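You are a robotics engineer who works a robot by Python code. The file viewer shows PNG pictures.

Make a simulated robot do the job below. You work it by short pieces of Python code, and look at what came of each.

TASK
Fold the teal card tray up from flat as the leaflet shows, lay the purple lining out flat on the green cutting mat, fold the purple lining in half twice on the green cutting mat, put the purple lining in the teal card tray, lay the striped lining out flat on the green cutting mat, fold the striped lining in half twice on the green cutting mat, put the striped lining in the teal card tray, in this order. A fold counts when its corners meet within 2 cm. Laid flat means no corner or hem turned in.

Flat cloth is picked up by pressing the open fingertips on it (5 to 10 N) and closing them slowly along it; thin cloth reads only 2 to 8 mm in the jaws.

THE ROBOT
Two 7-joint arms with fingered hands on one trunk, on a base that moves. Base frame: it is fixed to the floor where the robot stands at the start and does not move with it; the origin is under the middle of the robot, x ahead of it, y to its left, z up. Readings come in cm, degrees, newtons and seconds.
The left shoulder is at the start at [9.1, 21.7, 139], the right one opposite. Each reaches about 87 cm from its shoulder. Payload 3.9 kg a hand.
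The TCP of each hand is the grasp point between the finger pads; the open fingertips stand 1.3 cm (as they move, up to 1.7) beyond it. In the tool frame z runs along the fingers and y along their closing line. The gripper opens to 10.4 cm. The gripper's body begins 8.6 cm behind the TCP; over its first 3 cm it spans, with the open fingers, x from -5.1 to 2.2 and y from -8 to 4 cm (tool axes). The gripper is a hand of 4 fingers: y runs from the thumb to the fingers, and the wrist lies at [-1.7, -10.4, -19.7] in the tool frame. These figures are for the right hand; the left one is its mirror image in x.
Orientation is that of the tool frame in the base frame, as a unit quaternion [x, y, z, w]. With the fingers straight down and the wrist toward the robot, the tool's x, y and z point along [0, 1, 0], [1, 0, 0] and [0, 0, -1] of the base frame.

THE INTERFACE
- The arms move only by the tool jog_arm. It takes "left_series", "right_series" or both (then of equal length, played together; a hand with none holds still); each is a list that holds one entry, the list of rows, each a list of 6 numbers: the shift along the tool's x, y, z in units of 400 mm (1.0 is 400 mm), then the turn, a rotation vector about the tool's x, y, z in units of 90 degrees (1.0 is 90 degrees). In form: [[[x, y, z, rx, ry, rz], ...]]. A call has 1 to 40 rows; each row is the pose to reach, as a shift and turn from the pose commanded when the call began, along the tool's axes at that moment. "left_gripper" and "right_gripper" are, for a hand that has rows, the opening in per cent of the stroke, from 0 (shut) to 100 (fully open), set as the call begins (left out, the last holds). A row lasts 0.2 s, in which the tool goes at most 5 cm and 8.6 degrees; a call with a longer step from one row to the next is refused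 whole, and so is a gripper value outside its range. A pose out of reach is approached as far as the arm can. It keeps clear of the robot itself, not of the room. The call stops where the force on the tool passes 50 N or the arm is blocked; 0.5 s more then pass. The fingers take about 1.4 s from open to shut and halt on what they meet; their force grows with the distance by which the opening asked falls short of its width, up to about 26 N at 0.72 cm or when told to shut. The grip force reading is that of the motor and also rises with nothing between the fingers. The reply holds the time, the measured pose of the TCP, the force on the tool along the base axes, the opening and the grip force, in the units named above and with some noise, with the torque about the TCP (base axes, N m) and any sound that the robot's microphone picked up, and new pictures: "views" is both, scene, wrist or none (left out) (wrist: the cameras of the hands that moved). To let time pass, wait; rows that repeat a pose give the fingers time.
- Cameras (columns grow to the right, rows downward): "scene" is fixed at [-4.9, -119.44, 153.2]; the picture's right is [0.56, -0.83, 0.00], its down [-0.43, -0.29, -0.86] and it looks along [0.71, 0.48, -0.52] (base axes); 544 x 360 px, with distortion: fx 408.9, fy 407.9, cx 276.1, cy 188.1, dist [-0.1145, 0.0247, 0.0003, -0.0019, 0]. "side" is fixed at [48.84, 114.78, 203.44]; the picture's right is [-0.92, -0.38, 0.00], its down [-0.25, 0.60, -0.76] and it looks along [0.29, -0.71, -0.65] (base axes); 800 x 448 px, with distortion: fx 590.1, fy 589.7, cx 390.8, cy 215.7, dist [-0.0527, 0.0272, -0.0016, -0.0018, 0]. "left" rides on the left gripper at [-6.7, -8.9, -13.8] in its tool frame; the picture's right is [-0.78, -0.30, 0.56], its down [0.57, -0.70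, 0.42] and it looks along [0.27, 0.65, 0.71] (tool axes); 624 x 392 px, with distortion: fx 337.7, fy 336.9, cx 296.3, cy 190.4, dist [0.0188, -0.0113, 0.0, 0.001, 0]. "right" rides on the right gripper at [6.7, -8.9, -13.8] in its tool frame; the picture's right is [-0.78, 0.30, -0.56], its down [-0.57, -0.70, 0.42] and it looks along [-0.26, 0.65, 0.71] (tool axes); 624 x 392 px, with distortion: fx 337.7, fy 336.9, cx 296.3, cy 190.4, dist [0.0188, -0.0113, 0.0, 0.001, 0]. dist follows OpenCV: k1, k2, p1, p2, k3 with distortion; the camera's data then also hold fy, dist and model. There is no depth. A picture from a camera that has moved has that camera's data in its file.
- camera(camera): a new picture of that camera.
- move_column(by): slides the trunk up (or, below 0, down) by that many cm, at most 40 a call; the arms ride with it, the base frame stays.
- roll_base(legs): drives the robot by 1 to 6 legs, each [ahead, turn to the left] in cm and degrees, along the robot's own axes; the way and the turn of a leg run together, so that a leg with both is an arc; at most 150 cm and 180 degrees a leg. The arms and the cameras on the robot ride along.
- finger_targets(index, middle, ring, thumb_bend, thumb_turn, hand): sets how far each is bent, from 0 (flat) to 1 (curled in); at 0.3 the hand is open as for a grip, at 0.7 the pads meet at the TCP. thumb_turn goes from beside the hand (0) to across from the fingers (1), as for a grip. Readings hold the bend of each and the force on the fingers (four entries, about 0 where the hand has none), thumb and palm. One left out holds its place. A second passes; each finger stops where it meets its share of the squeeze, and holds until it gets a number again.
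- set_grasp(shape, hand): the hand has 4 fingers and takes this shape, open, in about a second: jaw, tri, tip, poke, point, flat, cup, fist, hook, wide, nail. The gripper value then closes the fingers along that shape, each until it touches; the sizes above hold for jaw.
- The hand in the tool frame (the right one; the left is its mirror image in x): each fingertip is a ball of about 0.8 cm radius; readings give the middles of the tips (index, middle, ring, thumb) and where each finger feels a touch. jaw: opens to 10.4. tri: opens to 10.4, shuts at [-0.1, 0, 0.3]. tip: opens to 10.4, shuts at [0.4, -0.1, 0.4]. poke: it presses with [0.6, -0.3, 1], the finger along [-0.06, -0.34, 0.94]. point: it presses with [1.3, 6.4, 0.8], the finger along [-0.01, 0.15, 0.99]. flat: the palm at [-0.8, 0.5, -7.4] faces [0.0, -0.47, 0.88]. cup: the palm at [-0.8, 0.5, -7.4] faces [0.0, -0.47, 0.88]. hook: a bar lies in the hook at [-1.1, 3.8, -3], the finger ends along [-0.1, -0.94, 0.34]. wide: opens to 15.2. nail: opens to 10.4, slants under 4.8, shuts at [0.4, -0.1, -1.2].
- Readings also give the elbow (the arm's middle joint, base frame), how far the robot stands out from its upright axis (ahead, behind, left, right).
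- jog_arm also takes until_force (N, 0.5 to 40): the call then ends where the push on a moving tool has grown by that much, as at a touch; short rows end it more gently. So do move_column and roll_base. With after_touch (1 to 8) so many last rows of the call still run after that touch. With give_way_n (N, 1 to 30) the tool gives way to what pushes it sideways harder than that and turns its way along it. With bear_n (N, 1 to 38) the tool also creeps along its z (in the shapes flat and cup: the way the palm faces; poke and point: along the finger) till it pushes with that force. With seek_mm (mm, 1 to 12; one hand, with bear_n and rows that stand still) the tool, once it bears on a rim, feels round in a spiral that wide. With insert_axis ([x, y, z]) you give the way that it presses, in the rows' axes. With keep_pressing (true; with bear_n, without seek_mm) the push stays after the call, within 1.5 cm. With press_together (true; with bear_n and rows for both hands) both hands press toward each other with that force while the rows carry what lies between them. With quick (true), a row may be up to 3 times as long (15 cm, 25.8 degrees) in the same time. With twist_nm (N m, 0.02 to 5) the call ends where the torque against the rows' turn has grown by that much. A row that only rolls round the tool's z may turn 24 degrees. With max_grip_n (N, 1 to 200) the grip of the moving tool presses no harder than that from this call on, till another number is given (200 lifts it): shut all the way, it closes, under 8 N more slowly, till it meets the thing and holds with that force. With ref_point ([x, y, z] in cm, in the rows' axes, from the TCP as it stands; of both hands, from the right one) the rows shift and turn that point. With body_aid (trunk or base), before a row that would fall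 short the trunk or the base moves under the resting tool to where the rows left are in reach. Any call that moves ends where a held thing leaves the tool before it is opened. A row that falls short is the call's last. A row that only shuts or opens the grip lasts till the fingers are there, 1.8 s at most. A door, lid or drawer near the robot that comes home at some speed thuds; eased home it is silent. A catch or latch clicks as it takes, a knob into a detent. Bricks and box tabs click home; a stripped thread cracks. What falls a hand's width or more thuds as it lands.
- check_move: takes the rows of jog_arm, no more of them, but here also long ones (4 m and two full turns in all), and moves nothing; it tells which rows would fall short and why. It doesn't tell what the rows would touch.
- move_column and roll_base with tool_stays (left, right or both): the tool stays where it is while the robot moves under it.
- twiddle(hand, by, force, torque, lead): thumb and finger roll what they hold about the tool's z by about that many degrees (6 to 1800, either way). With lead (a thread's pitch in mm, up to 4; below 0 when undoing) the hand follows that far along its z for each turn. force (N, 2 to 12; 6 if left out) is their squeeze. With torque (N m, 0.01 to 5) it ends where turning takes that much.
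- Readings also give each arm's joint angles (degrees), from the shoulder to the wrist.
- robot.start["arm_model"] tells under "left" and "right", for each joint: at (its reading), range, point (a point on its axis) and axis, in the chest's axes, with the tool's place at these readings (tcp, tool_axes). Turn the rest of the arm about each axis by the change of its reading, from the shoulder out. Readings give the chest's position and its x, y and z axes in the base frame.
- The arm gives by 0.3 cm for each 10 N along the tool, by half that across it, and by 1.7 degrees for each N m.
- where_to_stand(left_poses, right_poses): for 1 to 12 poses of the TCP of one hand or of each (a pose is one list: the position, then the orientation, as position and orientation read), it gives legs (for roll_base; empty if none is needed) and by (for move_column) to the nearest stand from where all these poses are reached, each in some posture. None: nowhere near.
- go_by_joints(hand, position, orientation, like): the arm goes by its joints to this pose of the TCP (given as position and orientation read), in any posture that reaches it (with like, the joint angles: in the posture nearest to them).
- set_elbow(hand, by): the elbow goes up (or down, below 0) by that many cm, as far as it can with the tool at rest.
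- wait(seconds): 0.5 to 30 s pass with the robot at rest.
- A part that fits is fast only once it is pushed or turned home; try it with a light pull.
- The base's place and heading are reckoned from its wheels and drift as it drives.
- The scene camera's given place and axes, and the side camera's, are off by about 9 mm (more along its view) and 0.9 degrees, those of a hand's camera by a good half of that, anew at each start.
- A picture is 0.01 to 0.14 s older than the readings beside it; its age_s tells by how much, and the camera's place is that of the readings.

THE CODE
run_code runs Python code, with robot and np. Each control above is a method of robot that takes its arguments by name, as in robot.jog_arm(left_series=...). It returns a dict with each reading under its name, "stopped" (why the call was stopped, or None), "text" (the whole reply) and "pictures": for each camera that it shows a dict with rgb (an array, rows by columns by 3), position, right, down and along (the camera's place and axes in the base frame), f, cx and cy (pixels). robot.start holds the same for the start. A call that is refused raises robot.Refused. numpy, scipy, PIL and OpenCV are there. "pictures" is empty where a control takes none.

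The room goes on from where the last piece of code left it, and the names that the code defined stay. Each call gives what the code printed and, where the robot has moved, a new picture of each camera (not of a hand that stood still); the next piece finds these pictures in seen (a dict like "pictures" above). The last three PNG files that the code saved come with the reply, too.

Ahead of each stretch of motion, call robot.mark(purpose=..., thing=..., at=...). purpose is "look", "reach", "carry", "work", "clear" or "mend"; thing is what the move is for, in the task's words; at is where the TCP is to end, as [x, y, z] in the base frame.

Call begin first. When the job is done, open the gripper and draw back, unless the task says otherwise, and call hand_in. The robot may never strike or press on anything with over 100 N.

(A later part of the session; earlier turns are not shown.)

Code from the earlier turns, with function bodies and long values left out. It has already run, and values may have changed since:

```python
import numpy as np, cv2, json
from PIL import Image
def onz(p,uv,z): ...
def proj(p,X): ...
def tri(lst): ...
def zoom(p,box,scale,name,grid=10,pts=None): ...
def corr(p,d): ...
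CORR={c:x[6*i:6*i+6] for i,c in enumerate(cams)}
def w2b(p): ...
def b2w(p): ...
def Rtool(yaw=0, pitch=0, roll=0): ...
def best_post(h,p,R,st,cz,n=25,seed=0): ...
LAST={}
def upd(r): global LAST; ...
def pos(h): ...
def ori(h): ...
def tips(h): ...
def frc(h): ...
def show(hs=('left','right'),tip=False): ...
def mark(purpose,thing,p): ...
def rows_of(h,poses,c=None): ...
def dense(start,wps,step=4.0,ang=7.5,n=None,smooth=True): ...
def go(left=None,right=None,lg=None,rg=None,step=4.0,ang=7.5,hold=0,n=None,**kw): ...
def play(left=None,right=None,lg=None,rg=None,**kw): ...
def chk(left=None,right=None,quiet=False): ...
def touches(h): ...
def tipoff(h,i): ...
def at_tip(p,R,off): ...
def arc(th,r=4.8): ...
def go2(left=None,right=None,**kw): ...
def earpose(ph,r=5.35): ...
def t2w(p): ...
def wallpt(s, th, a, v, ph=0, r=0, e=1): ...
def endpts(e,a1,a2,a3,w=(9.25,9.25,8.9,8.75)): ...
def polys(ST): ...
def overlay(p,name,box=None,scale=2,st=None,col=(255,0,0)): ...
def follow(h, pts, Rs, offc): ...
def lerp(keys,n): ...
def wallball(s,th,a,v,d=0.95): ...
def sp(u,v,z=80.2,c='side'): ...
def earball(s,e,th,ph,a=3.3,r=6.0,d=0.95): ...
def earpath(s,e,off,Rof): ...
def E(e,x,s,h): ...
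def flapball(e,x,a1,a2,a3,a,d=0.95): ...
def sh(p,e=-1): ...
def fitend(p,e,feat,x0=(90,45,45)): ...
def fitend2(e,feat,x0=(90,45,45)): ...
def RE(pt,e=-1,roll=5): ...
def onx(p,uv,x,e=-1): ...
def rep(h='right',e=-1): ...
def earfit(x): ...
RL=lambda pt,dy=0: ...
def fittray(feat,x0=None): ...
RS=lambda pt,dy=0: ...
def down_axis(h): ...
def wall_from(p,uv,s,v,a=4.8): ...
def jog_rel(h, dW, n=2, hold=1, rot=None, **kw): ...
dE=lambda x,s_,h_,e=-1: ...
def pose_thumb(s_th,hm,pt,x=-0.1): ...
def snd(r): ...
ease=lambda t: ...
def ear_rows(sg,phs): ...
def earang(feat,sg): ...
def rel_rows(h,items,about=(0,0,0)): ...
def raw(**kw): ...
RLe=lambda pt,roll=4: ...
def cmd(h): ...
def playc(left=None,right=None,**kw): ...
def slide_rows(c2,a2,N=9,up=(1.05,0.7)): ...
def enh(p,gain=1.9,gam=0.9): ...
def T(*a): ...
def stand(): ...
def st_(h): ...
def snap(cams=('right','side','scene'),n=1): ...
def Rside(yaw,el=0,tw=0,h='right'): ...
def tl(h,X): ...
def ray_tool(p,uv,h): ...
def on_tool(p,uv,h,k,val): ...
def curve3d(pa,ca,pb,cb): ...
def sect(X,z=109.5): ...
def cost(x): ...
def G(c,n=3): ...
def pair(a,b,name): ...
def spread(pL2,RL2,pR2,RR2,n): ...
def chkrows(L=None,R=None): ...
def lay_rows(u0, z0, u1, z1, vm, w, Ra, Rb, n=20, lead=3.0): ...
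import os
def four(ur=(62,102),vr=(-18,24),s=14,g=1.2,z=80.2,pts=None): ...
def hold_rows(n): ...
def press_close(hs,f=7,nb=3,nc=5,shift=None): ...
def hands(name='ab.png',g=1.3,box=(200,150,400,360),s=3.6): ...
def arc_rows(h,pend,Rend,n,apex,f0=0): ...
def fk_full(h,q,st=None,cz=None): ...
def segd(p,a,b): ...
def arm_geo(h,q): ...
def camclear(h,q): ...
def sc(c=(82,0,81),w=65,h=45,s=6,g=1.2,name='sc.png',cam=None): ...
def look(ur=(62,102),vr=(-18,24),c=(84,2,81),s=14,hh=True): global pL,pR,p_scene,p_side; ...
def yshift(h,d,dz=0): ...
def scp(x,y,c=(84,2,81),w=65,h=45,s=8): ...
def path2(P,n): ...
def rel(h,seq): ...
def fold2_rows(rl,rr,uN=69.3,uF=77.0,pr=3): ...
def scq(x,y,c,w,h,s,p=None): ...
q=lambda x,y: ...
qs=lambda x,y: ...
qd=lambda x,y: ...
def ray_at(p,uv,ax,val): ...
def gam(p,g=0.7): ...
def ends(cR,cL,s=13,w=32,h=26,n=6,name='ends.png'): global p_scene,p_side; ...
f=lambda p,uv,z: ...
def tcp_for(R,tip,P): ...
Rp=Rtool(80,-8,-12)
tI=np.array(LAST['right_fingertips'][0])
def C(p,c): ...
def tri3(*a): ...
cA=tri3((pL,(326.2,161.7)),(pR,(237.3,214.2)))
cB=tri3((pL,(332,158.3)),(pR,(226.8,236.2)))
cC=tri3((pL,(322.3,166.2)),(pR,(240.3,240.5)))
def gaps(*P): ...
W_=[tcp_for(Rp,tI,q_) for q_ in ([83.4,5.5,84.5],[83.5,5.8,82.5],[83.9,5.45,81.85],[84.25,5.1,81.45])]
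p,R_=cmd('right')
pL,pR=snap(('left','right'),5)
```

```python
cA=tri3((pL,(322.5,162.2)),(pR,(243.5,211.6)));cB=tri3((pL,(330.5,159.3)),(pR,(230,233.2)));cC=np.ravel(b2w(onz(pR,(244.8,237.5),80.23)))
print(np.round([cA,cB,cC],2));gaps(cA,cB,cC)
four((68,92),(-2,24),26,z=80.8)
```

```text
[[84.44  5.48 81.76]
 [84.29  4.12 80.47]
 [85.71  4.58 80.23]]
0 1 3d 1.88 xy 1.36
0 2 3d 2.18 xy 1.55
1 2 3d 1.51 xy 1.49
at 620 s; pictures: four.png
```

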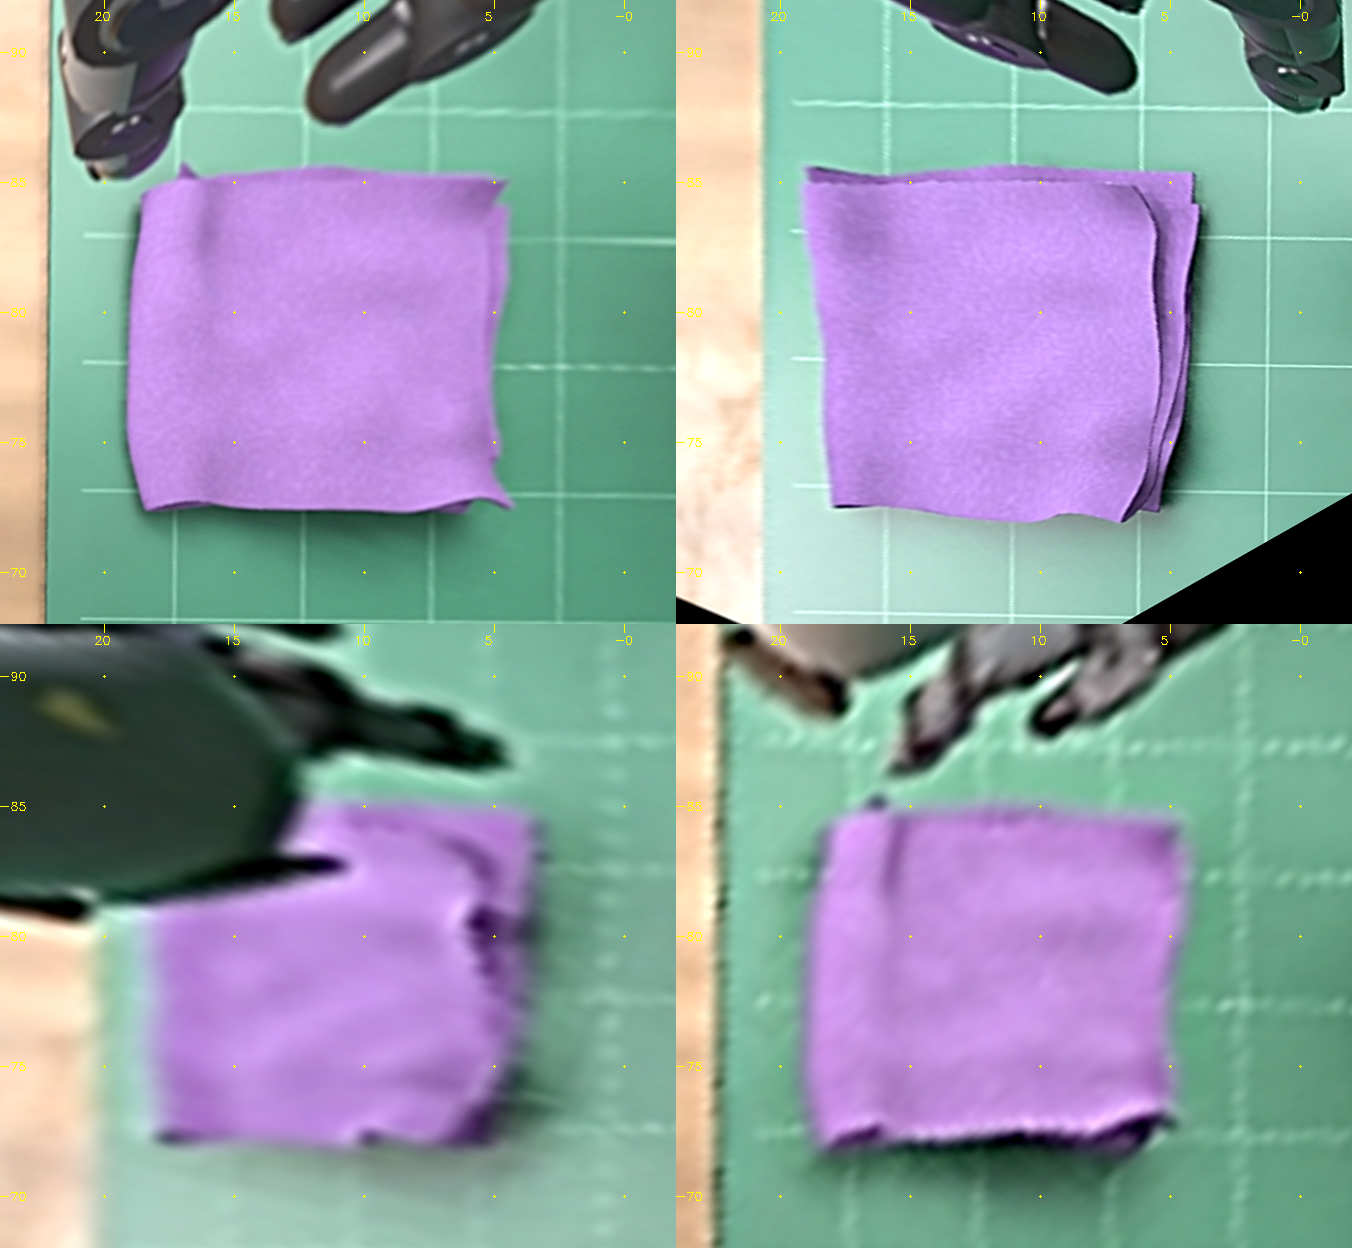

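```python
RLg=Rtool(-3,1,0)
Ls=dense(cmd('left'),[([82,13,89],Rtool(-30,3,0)),([83.2,6.6,84.6],RLg),([83.2,6.45,82.5],RLg)],2.5,7.5)
Rs=dense(cmd('right'),[([84,-7,89],Rtool(78,14,-3)),([86,-9,88],Rtool(76,16,-3))],3,7.5,6)
Rs+=[Rs[-1]]*(len(Ls)-len(Rs))
print(len(Ls),chkrows(Ls,Rs))
mark('work','purple lining',[83.2,6.45,81.7])
play(Ls,Rs,lg=13)
raw(left_series=hold_rows(5),bear_n=7)
st_('left');print(np.round(tips('left'),2))
pL,pR=snap(('left','right'),3)
Image.fromarray(np.hstack([gam(pL,0.8)['rgb'],gam(pR,0.8)['rgb']])).save('hh.png')
```

```text
10 True
  > stops so far: 2, the hardest at 80 N
  > stops so far: 2, the hardest at 80 N
left 624.2 None p [83.4   6.38 81.85] F [ 0.2 -0.3  7.9] open 1.26 grip 0.1 ff [0.0, 0.1, 0.0, 0.0, 0.1, 0.0] bend [0.65, 0.65, 0.64, 0.65, 1.0]
[[84.89  5.49 81.4 ]
 [84.89  7.34 81.48]
 [85.05  9.37 81.79]
 [81.84  6.4  81.54]]
at 624 s; pictures: scene, right, left, side, hh.png
```

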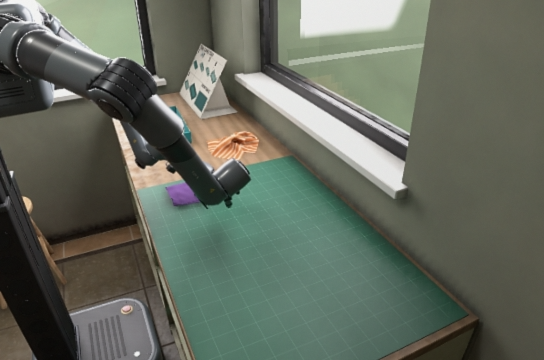

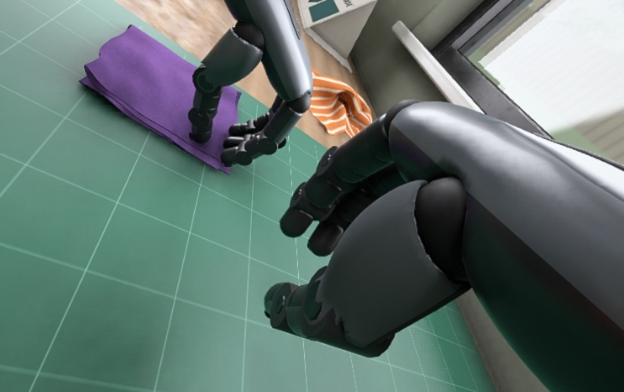

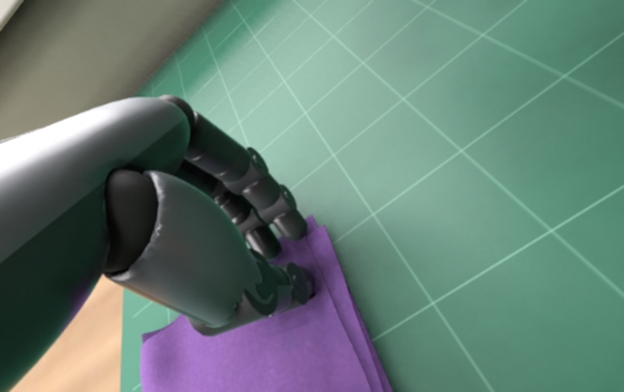

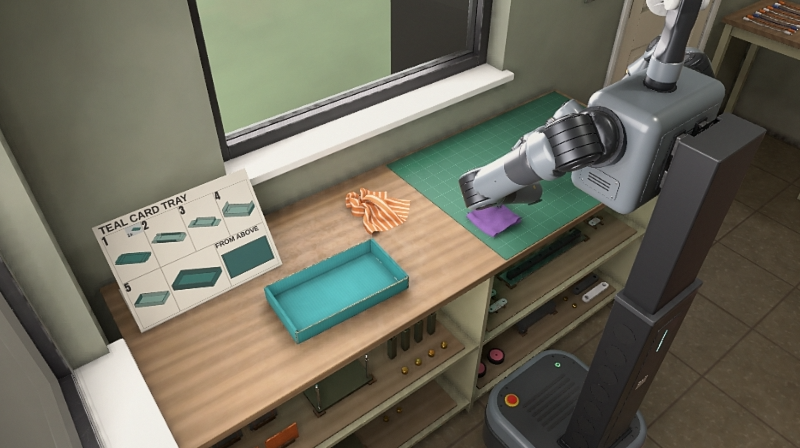

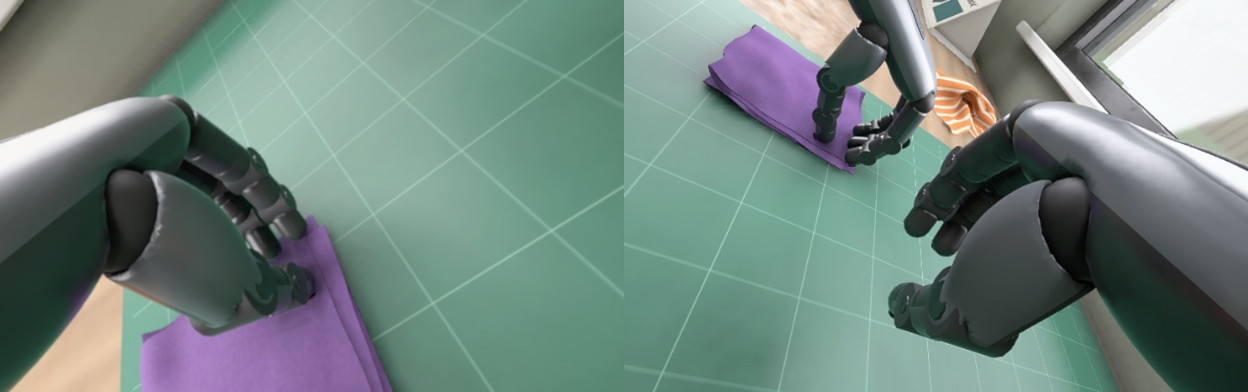

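```python
raw(left_series=hold_rows(5),left_gripper=0.,bear_n=7,max_grip_n=6)
st_('left');print(np.round(tips('left'),2))
pL,pR=snap(('left','right'),3)
zoom(gam(pL,0.8),(240,180,400,340),5,'a1.png',20);zoom(gam(pR,0.7),(160,100,260,200),8,'a2.png',10)
pair('a1.png','a2.png','ab.png');os.remove('a1.png');os.remove('a2.png')
```

```text
> stops so far: 2, the hardest at 80 N
left 625.5 None p [83.43  6.4  81.89] F [-0.5  0.7  6.8] open 0.0 grip 5.8 ff [0.0, 0.1, 0.0, 0.0, 0.0, 0.1] bend [0.71, 0.71, 0.72, 0.7, 1.0]
[[83.7   5.65 81.53]
 [83.98  7.5  81.42]
 [83.65  9.31 81.92]
 [82.82  6.51 81.59]]
at 626 s; pictures: scene, left, side, ab.png
```

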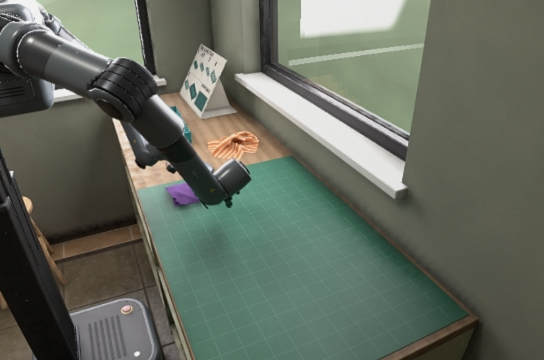

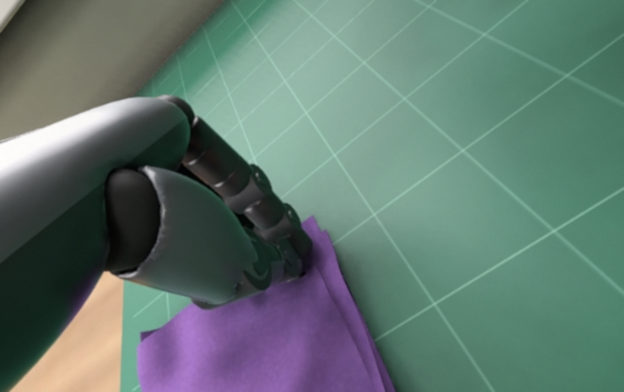

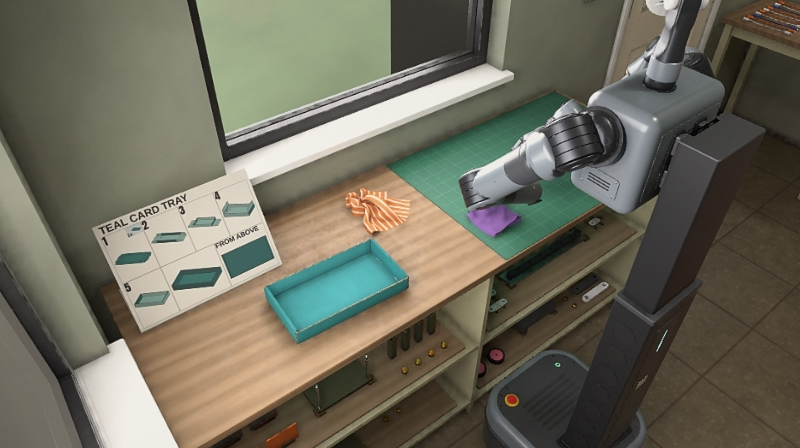

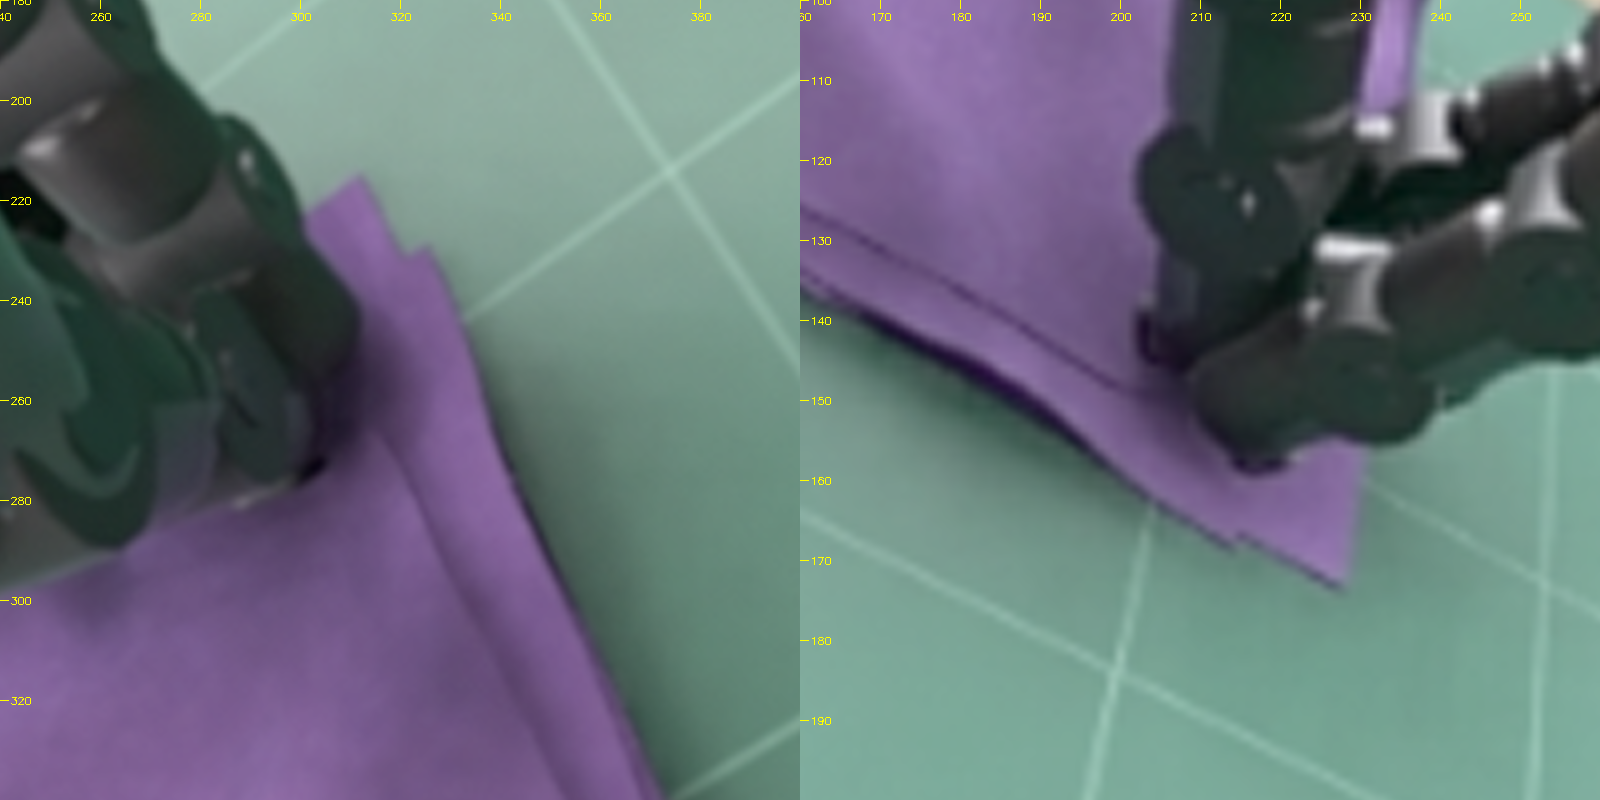

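```python
raw(left_series=hold_rows(4),left_gripper=16.,bear_n=6,max_grip_n=200)
p,R_=cmd('left')
mark('clear','purple lining',[80,19,88])
go(left=[(p+[0,0,1.0],R_),(p+[0,0.5,3.5],R_),([81,13,89],Rtool(-45,5,0)),([79.5,19,87.5],Rtool(-85,8,0))],step=2.5)
pL,pR,p_side,p_scene=snap(('left','right','side','scene'),5)
four((68,92),(-2,24),26,z=80.8)
a=np.ravel(proj(pL,w2b([84.8,4.8,80.8])));b=np.ravel(proj(pR,w2b([84.8,4.8,80.8])))
def stack(P,name='ab.png',r=30,s=14,cams=None):
    p1,p2=cams or (pL,pR)
    a=np.ravel(proj(p1,w2b(P)));b=np.ravel(proj(p2,w2b(P)))
    a=np.round(a);b=np.round(b)
    zoom(gam(p1,0.85),(a[0]-r,a[1]-r,a[0]+r,a[1]+r),s,'a1.png',10);zoom(gam(p2,0.75),(b[0]-r,b[1]-r,b[0]+r,b[1]+r),s,'a2.png',10)
    pair('a1.png','a2.png',name);os.remove('a1.png');os.remove('a2.png')
stack([84.8,4.8,80.8])
```

```text
> stops so far: 2, the hardest at 80 N
  > stops so far: 2, the hardest at 80 N
at 631 s; pictures: scene, left, side, four.png, ab.png
```

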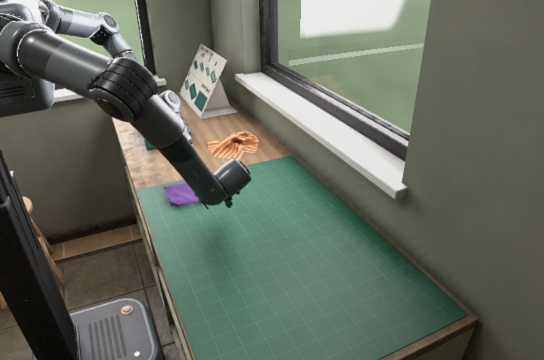

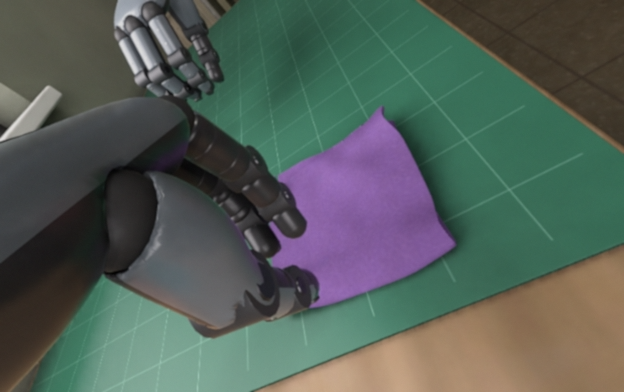

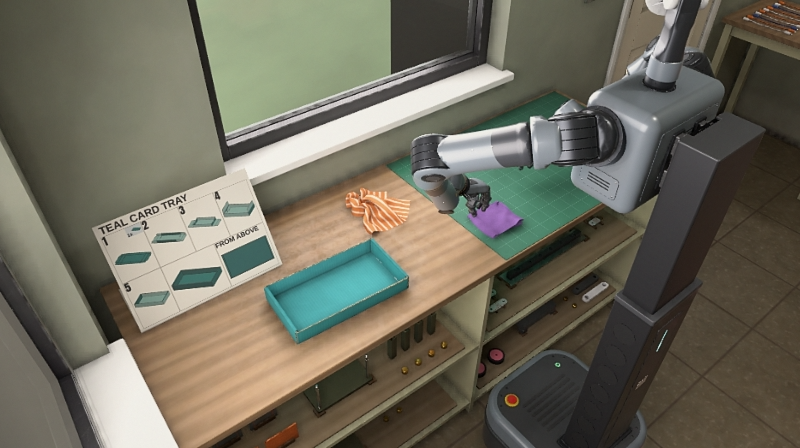

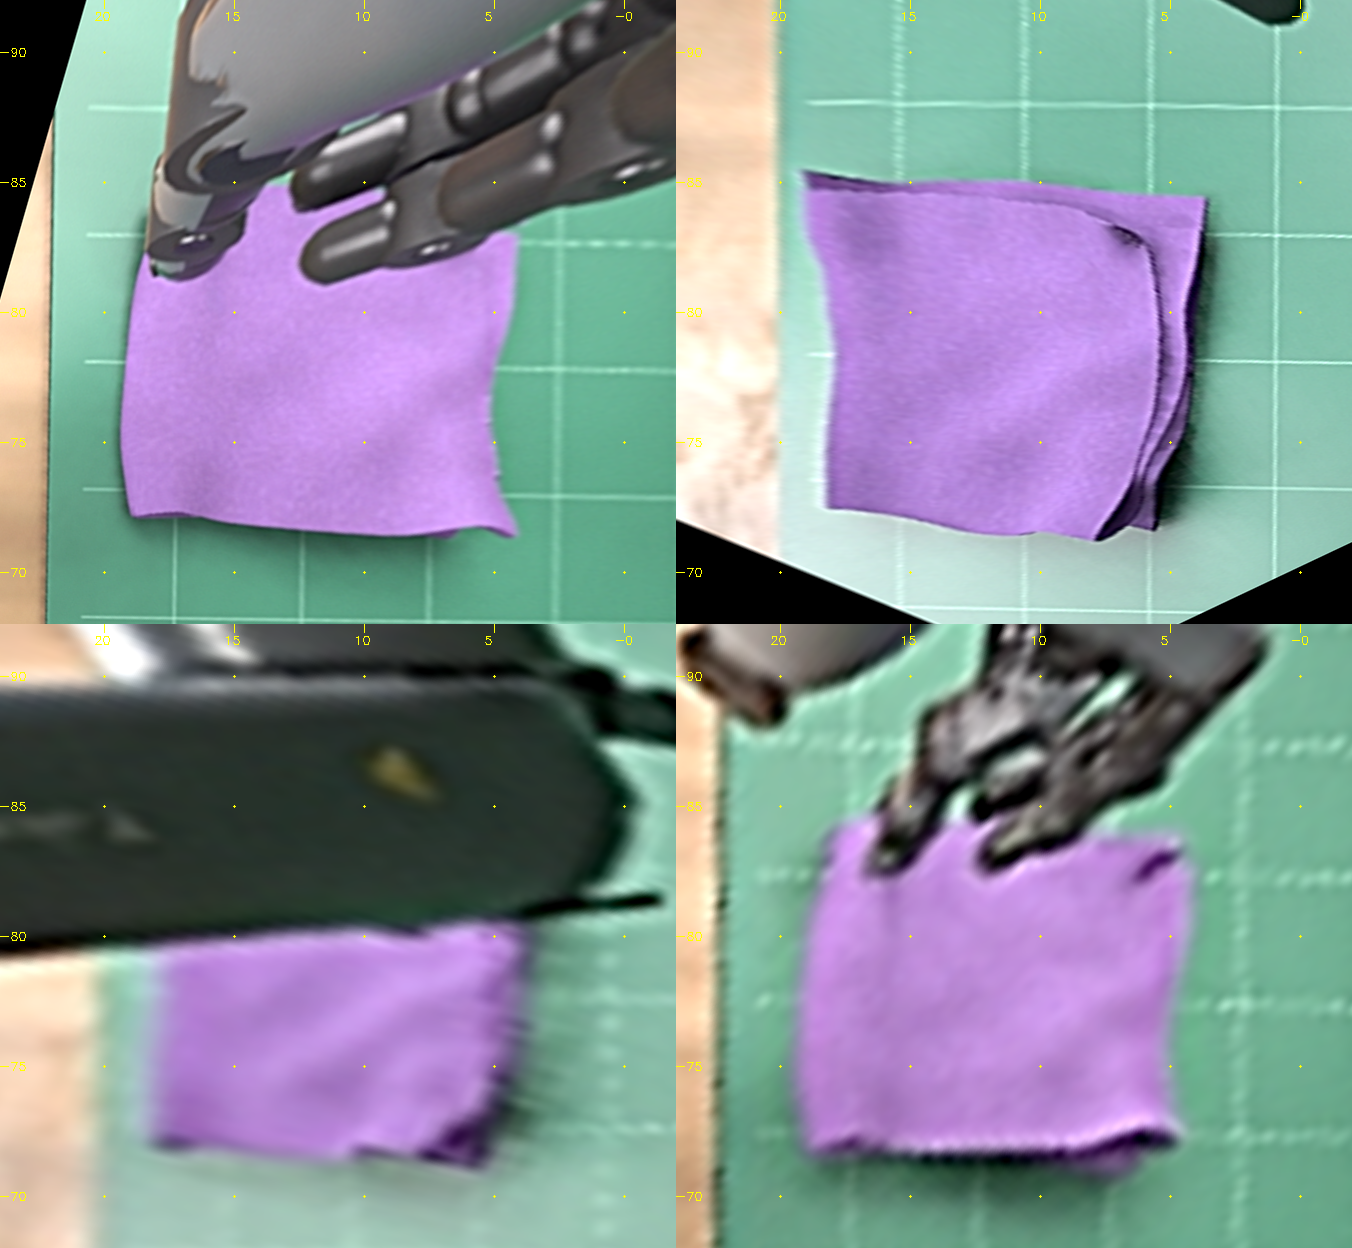

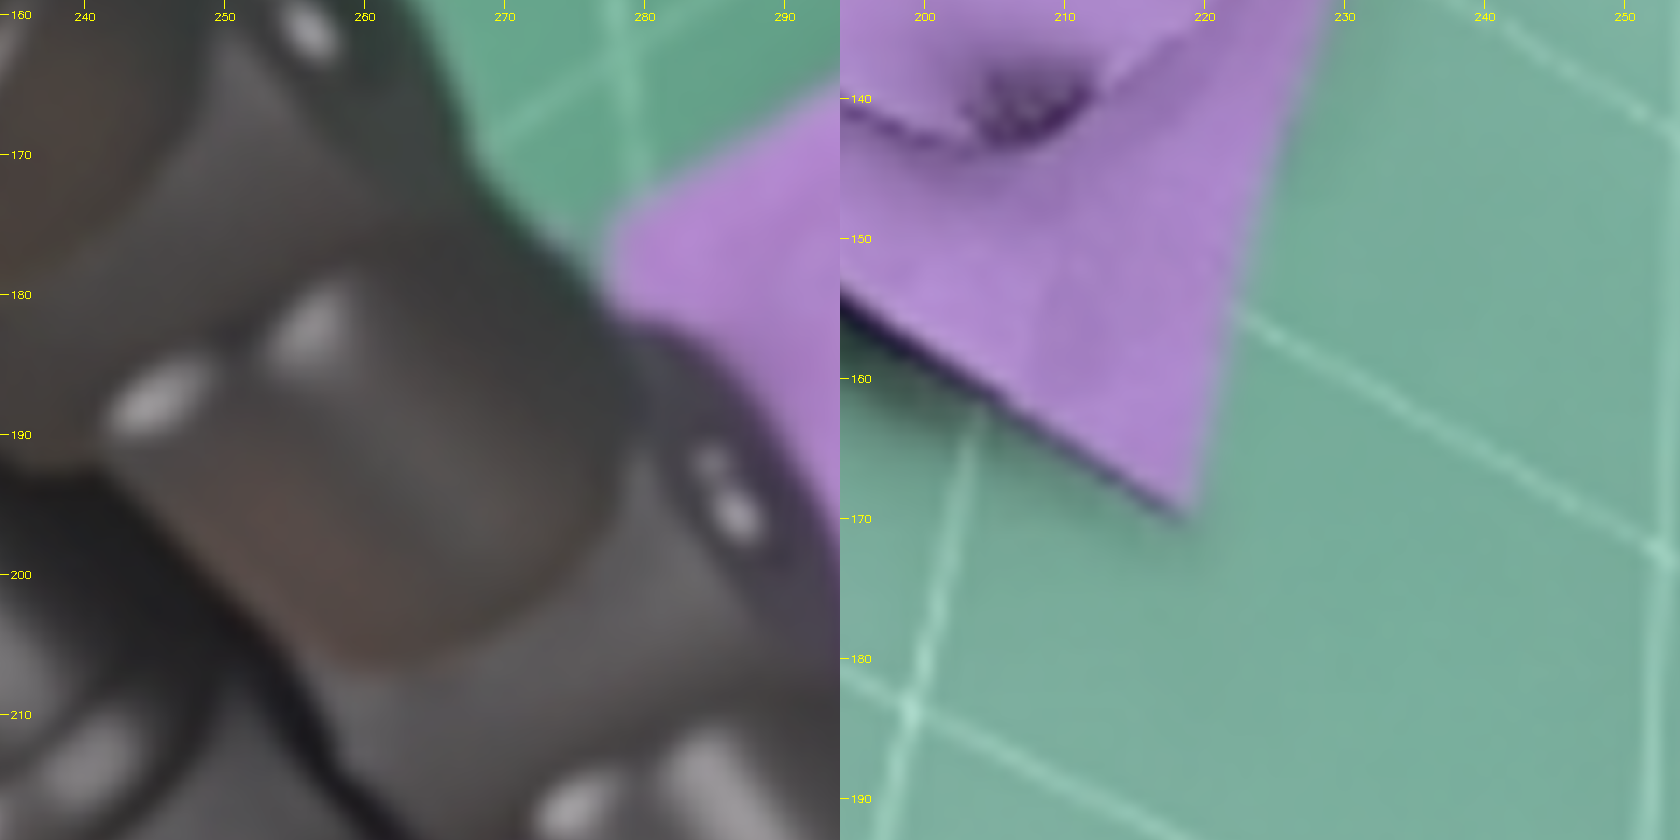

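```python
pR=G('right',8);p_side=G('side',10)
zoom(gam(pR,0.75),(160,105,240,185),11,'a1.png',10)
c=np.round(np.ravel(proj(p_side,w2b([83,6,81]))))
zoom(gam(p_side,0.85),(c[0]-18,c[1]-18,c[0]+18,c[1]+18),24,'a2.png',10)
pair('a1.png','a2.png','ab.png');os.remove('a1.png');os.remove('a2.png')
print(b2w(np.array(pR['position'])))
```

```text
[ 75.94359272 -19.03377436  98.6271869 ]
at 631 s; pictures: ab.png
```

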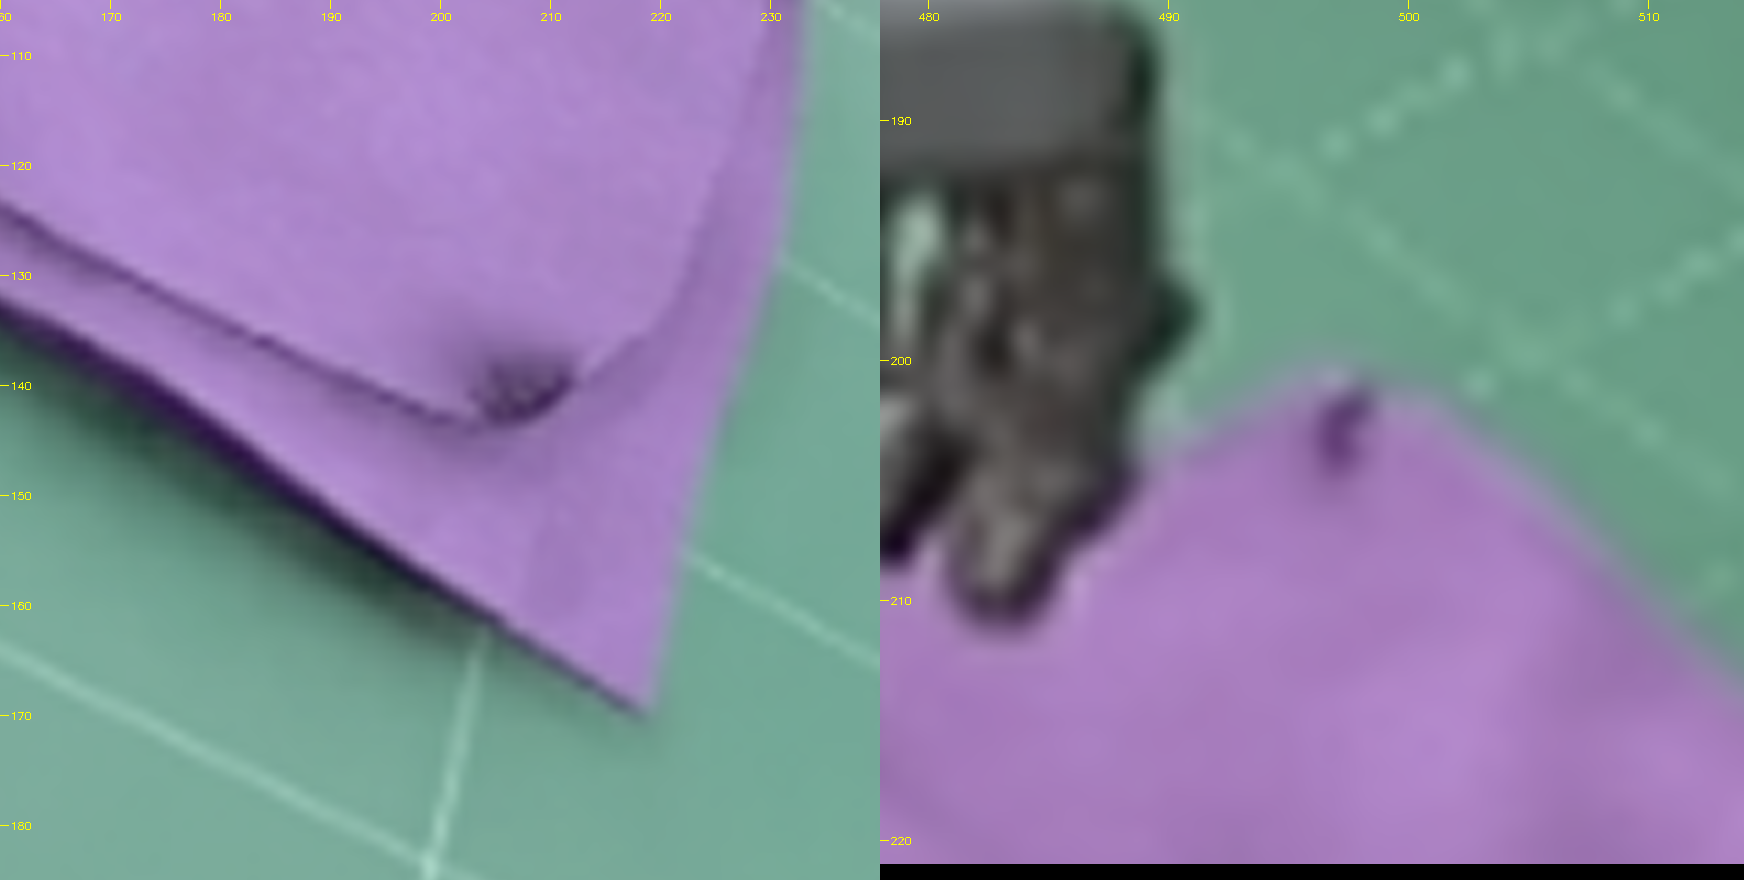

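```python
def tcp_f(o,R,Pf):  # TCP that puts the middle between index and middle tips at Pf for opening o
    return np.array(Pf,float)-R.apply([0.0,o/2+0.8,0.42])
YW=-93;Pf=np.array([78.2,15.9,82.2])
R0_=Rtool(YW,2,0)
Rp=Rtool(70,-8,-12);tI=np.array(LAST['right_fingertips'][0])
Ls=dense(cmd('left'),[(tcp_f(3.3,R0_,Pf+[0,0,2]),R0_),(tcp_f(3.3,R0_,Pf),R0_)],1.5,7.5,6)
Rs=dense(cmd('right'),[(tcp_for(Rp,tI,[82,3,87]),Rp),(tcp_for(Rp,tI,[81.0,7.4,84.3]),Rp)],3,7.5,6)
n=max(len(Ls),len(Rs));Ls+=[Ls[-1]]*(n-len(Ls));Rs+=[Rs[-1]]*(n-len(Rs))
print(n,chkrows(Ls,Rs),Ls[-1][0],Rs[-1][0])
mark('mend','purple lining',tcp_for(Rp,tI,[83.5,5,81.5]))
play(Ls,Rs,lg=32)
raw(left_series=hold_rows(5),bear_n=6,keep_pressing=True)
st_('left');print(np.round(tips('left'),2))
pL,pR=snap(('left','right'),3)
Image.fromarray(np.hstack([gam(pL,0.8)['rgb'],gam(pR,0.8)['rgb']])).save('hh.png')
four((68,92),(-2,24),26,z=81)
```

```text
6 True [78.32891211 18.35978963 82.53424038] [81.00223645  5.2816536  85.15889669]
  > stops so far: 2, the hardest at 80 N
  > stops so far: 2, the hardest at 80 N
left 634.1 None p [78.42 18.35 81.77] F [ 0.4 -0.1  5.7] open 3.26 grip 0.2 ff [0.0, 0.0, 0.0, 0.0, 5.5, 0.0] bend [0.57, 0.58, 0.57, 0.58, 1.0]
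[[77.38 15.93 81.42]
 [79.44 15.89 81.45]
 [81.5  15.68 81.61]
 [78.46 20.83 81.4 ]]
at 634 s; pictures: scene, right, left, side, hh.png, four.png
```

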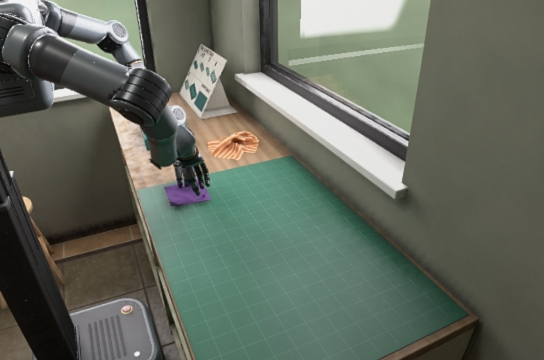

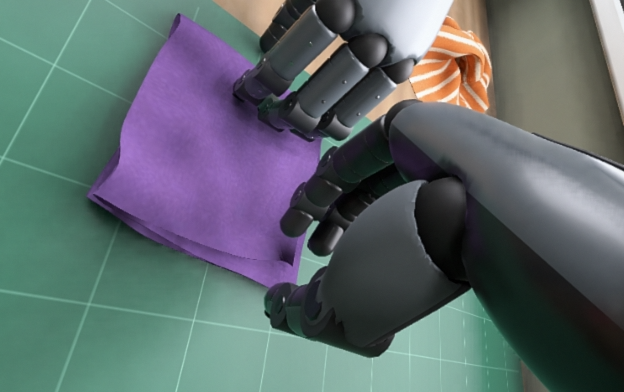

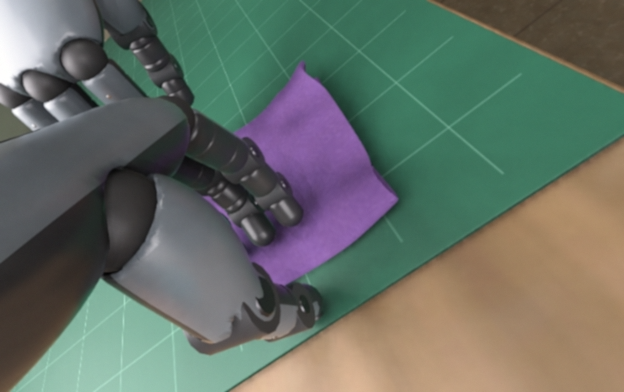

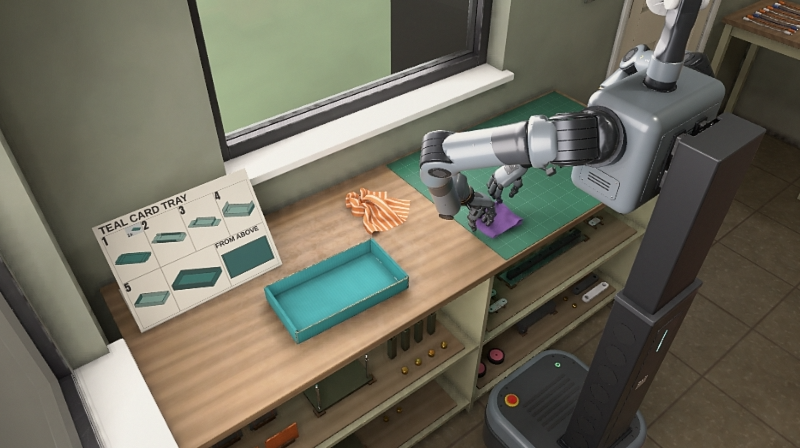

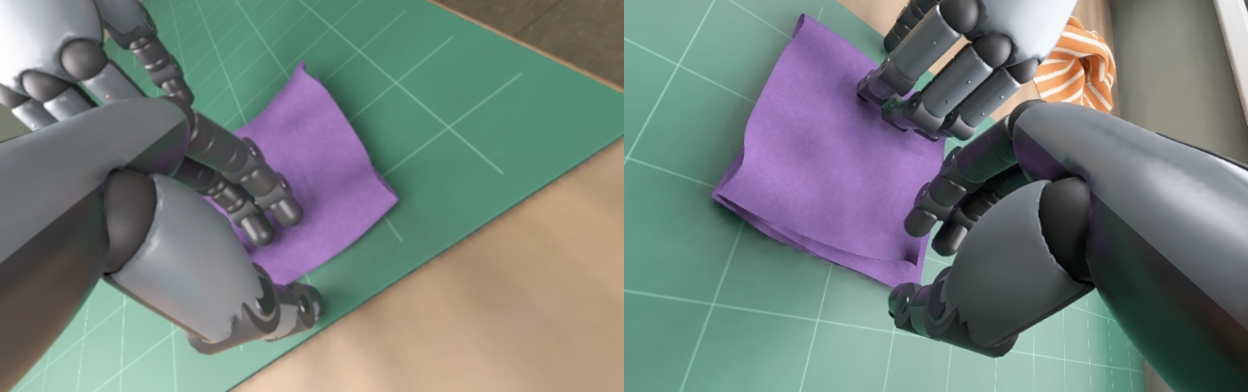

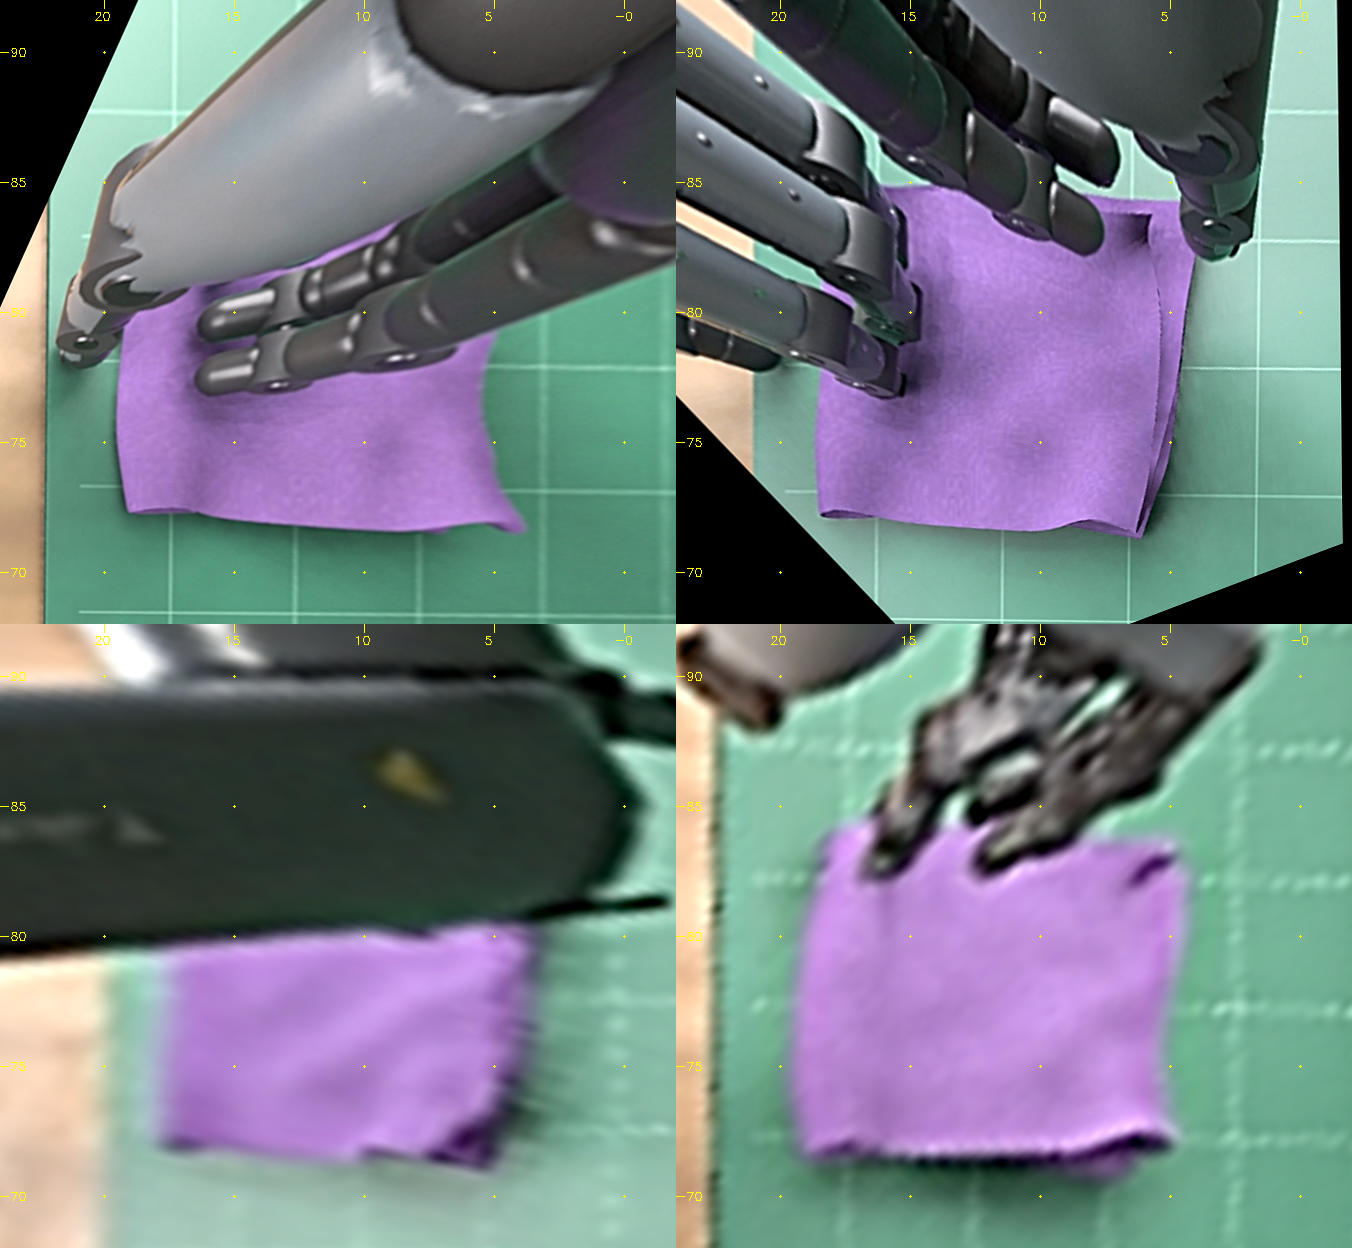

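```python
look((66,92),(-4,26),(80,8,81),s=18)
for h in ('left','right'): st_(h)
Image.fromarray(np.vstack([gam(pL)['rgb'],gam(pR)['rgb']])).save('lr.png')
```

```text
left 634.1 None p [78.42 18.35 81.77] F [ 0.4 -0.1  5.7] open 3.26 grip 0.2 ff [0.0, 0.0, 0.0, 0.0, 5.5, 0.0] bend [0.57, 0.58, 0.57, 0.58, 1.0]
right 634.1 None p [80.76  5.2  85.06] F [-0.1  0.3  0.5] open 2.58 grip 0.1 ff [0.0, 0.0, 0.0, 0.0, 0.0, 0.1] bend [0.6, 0.6, 0.61, 0.6, 1.0]
at 634 s; pictures: four.png, sc.png, lr.png
```

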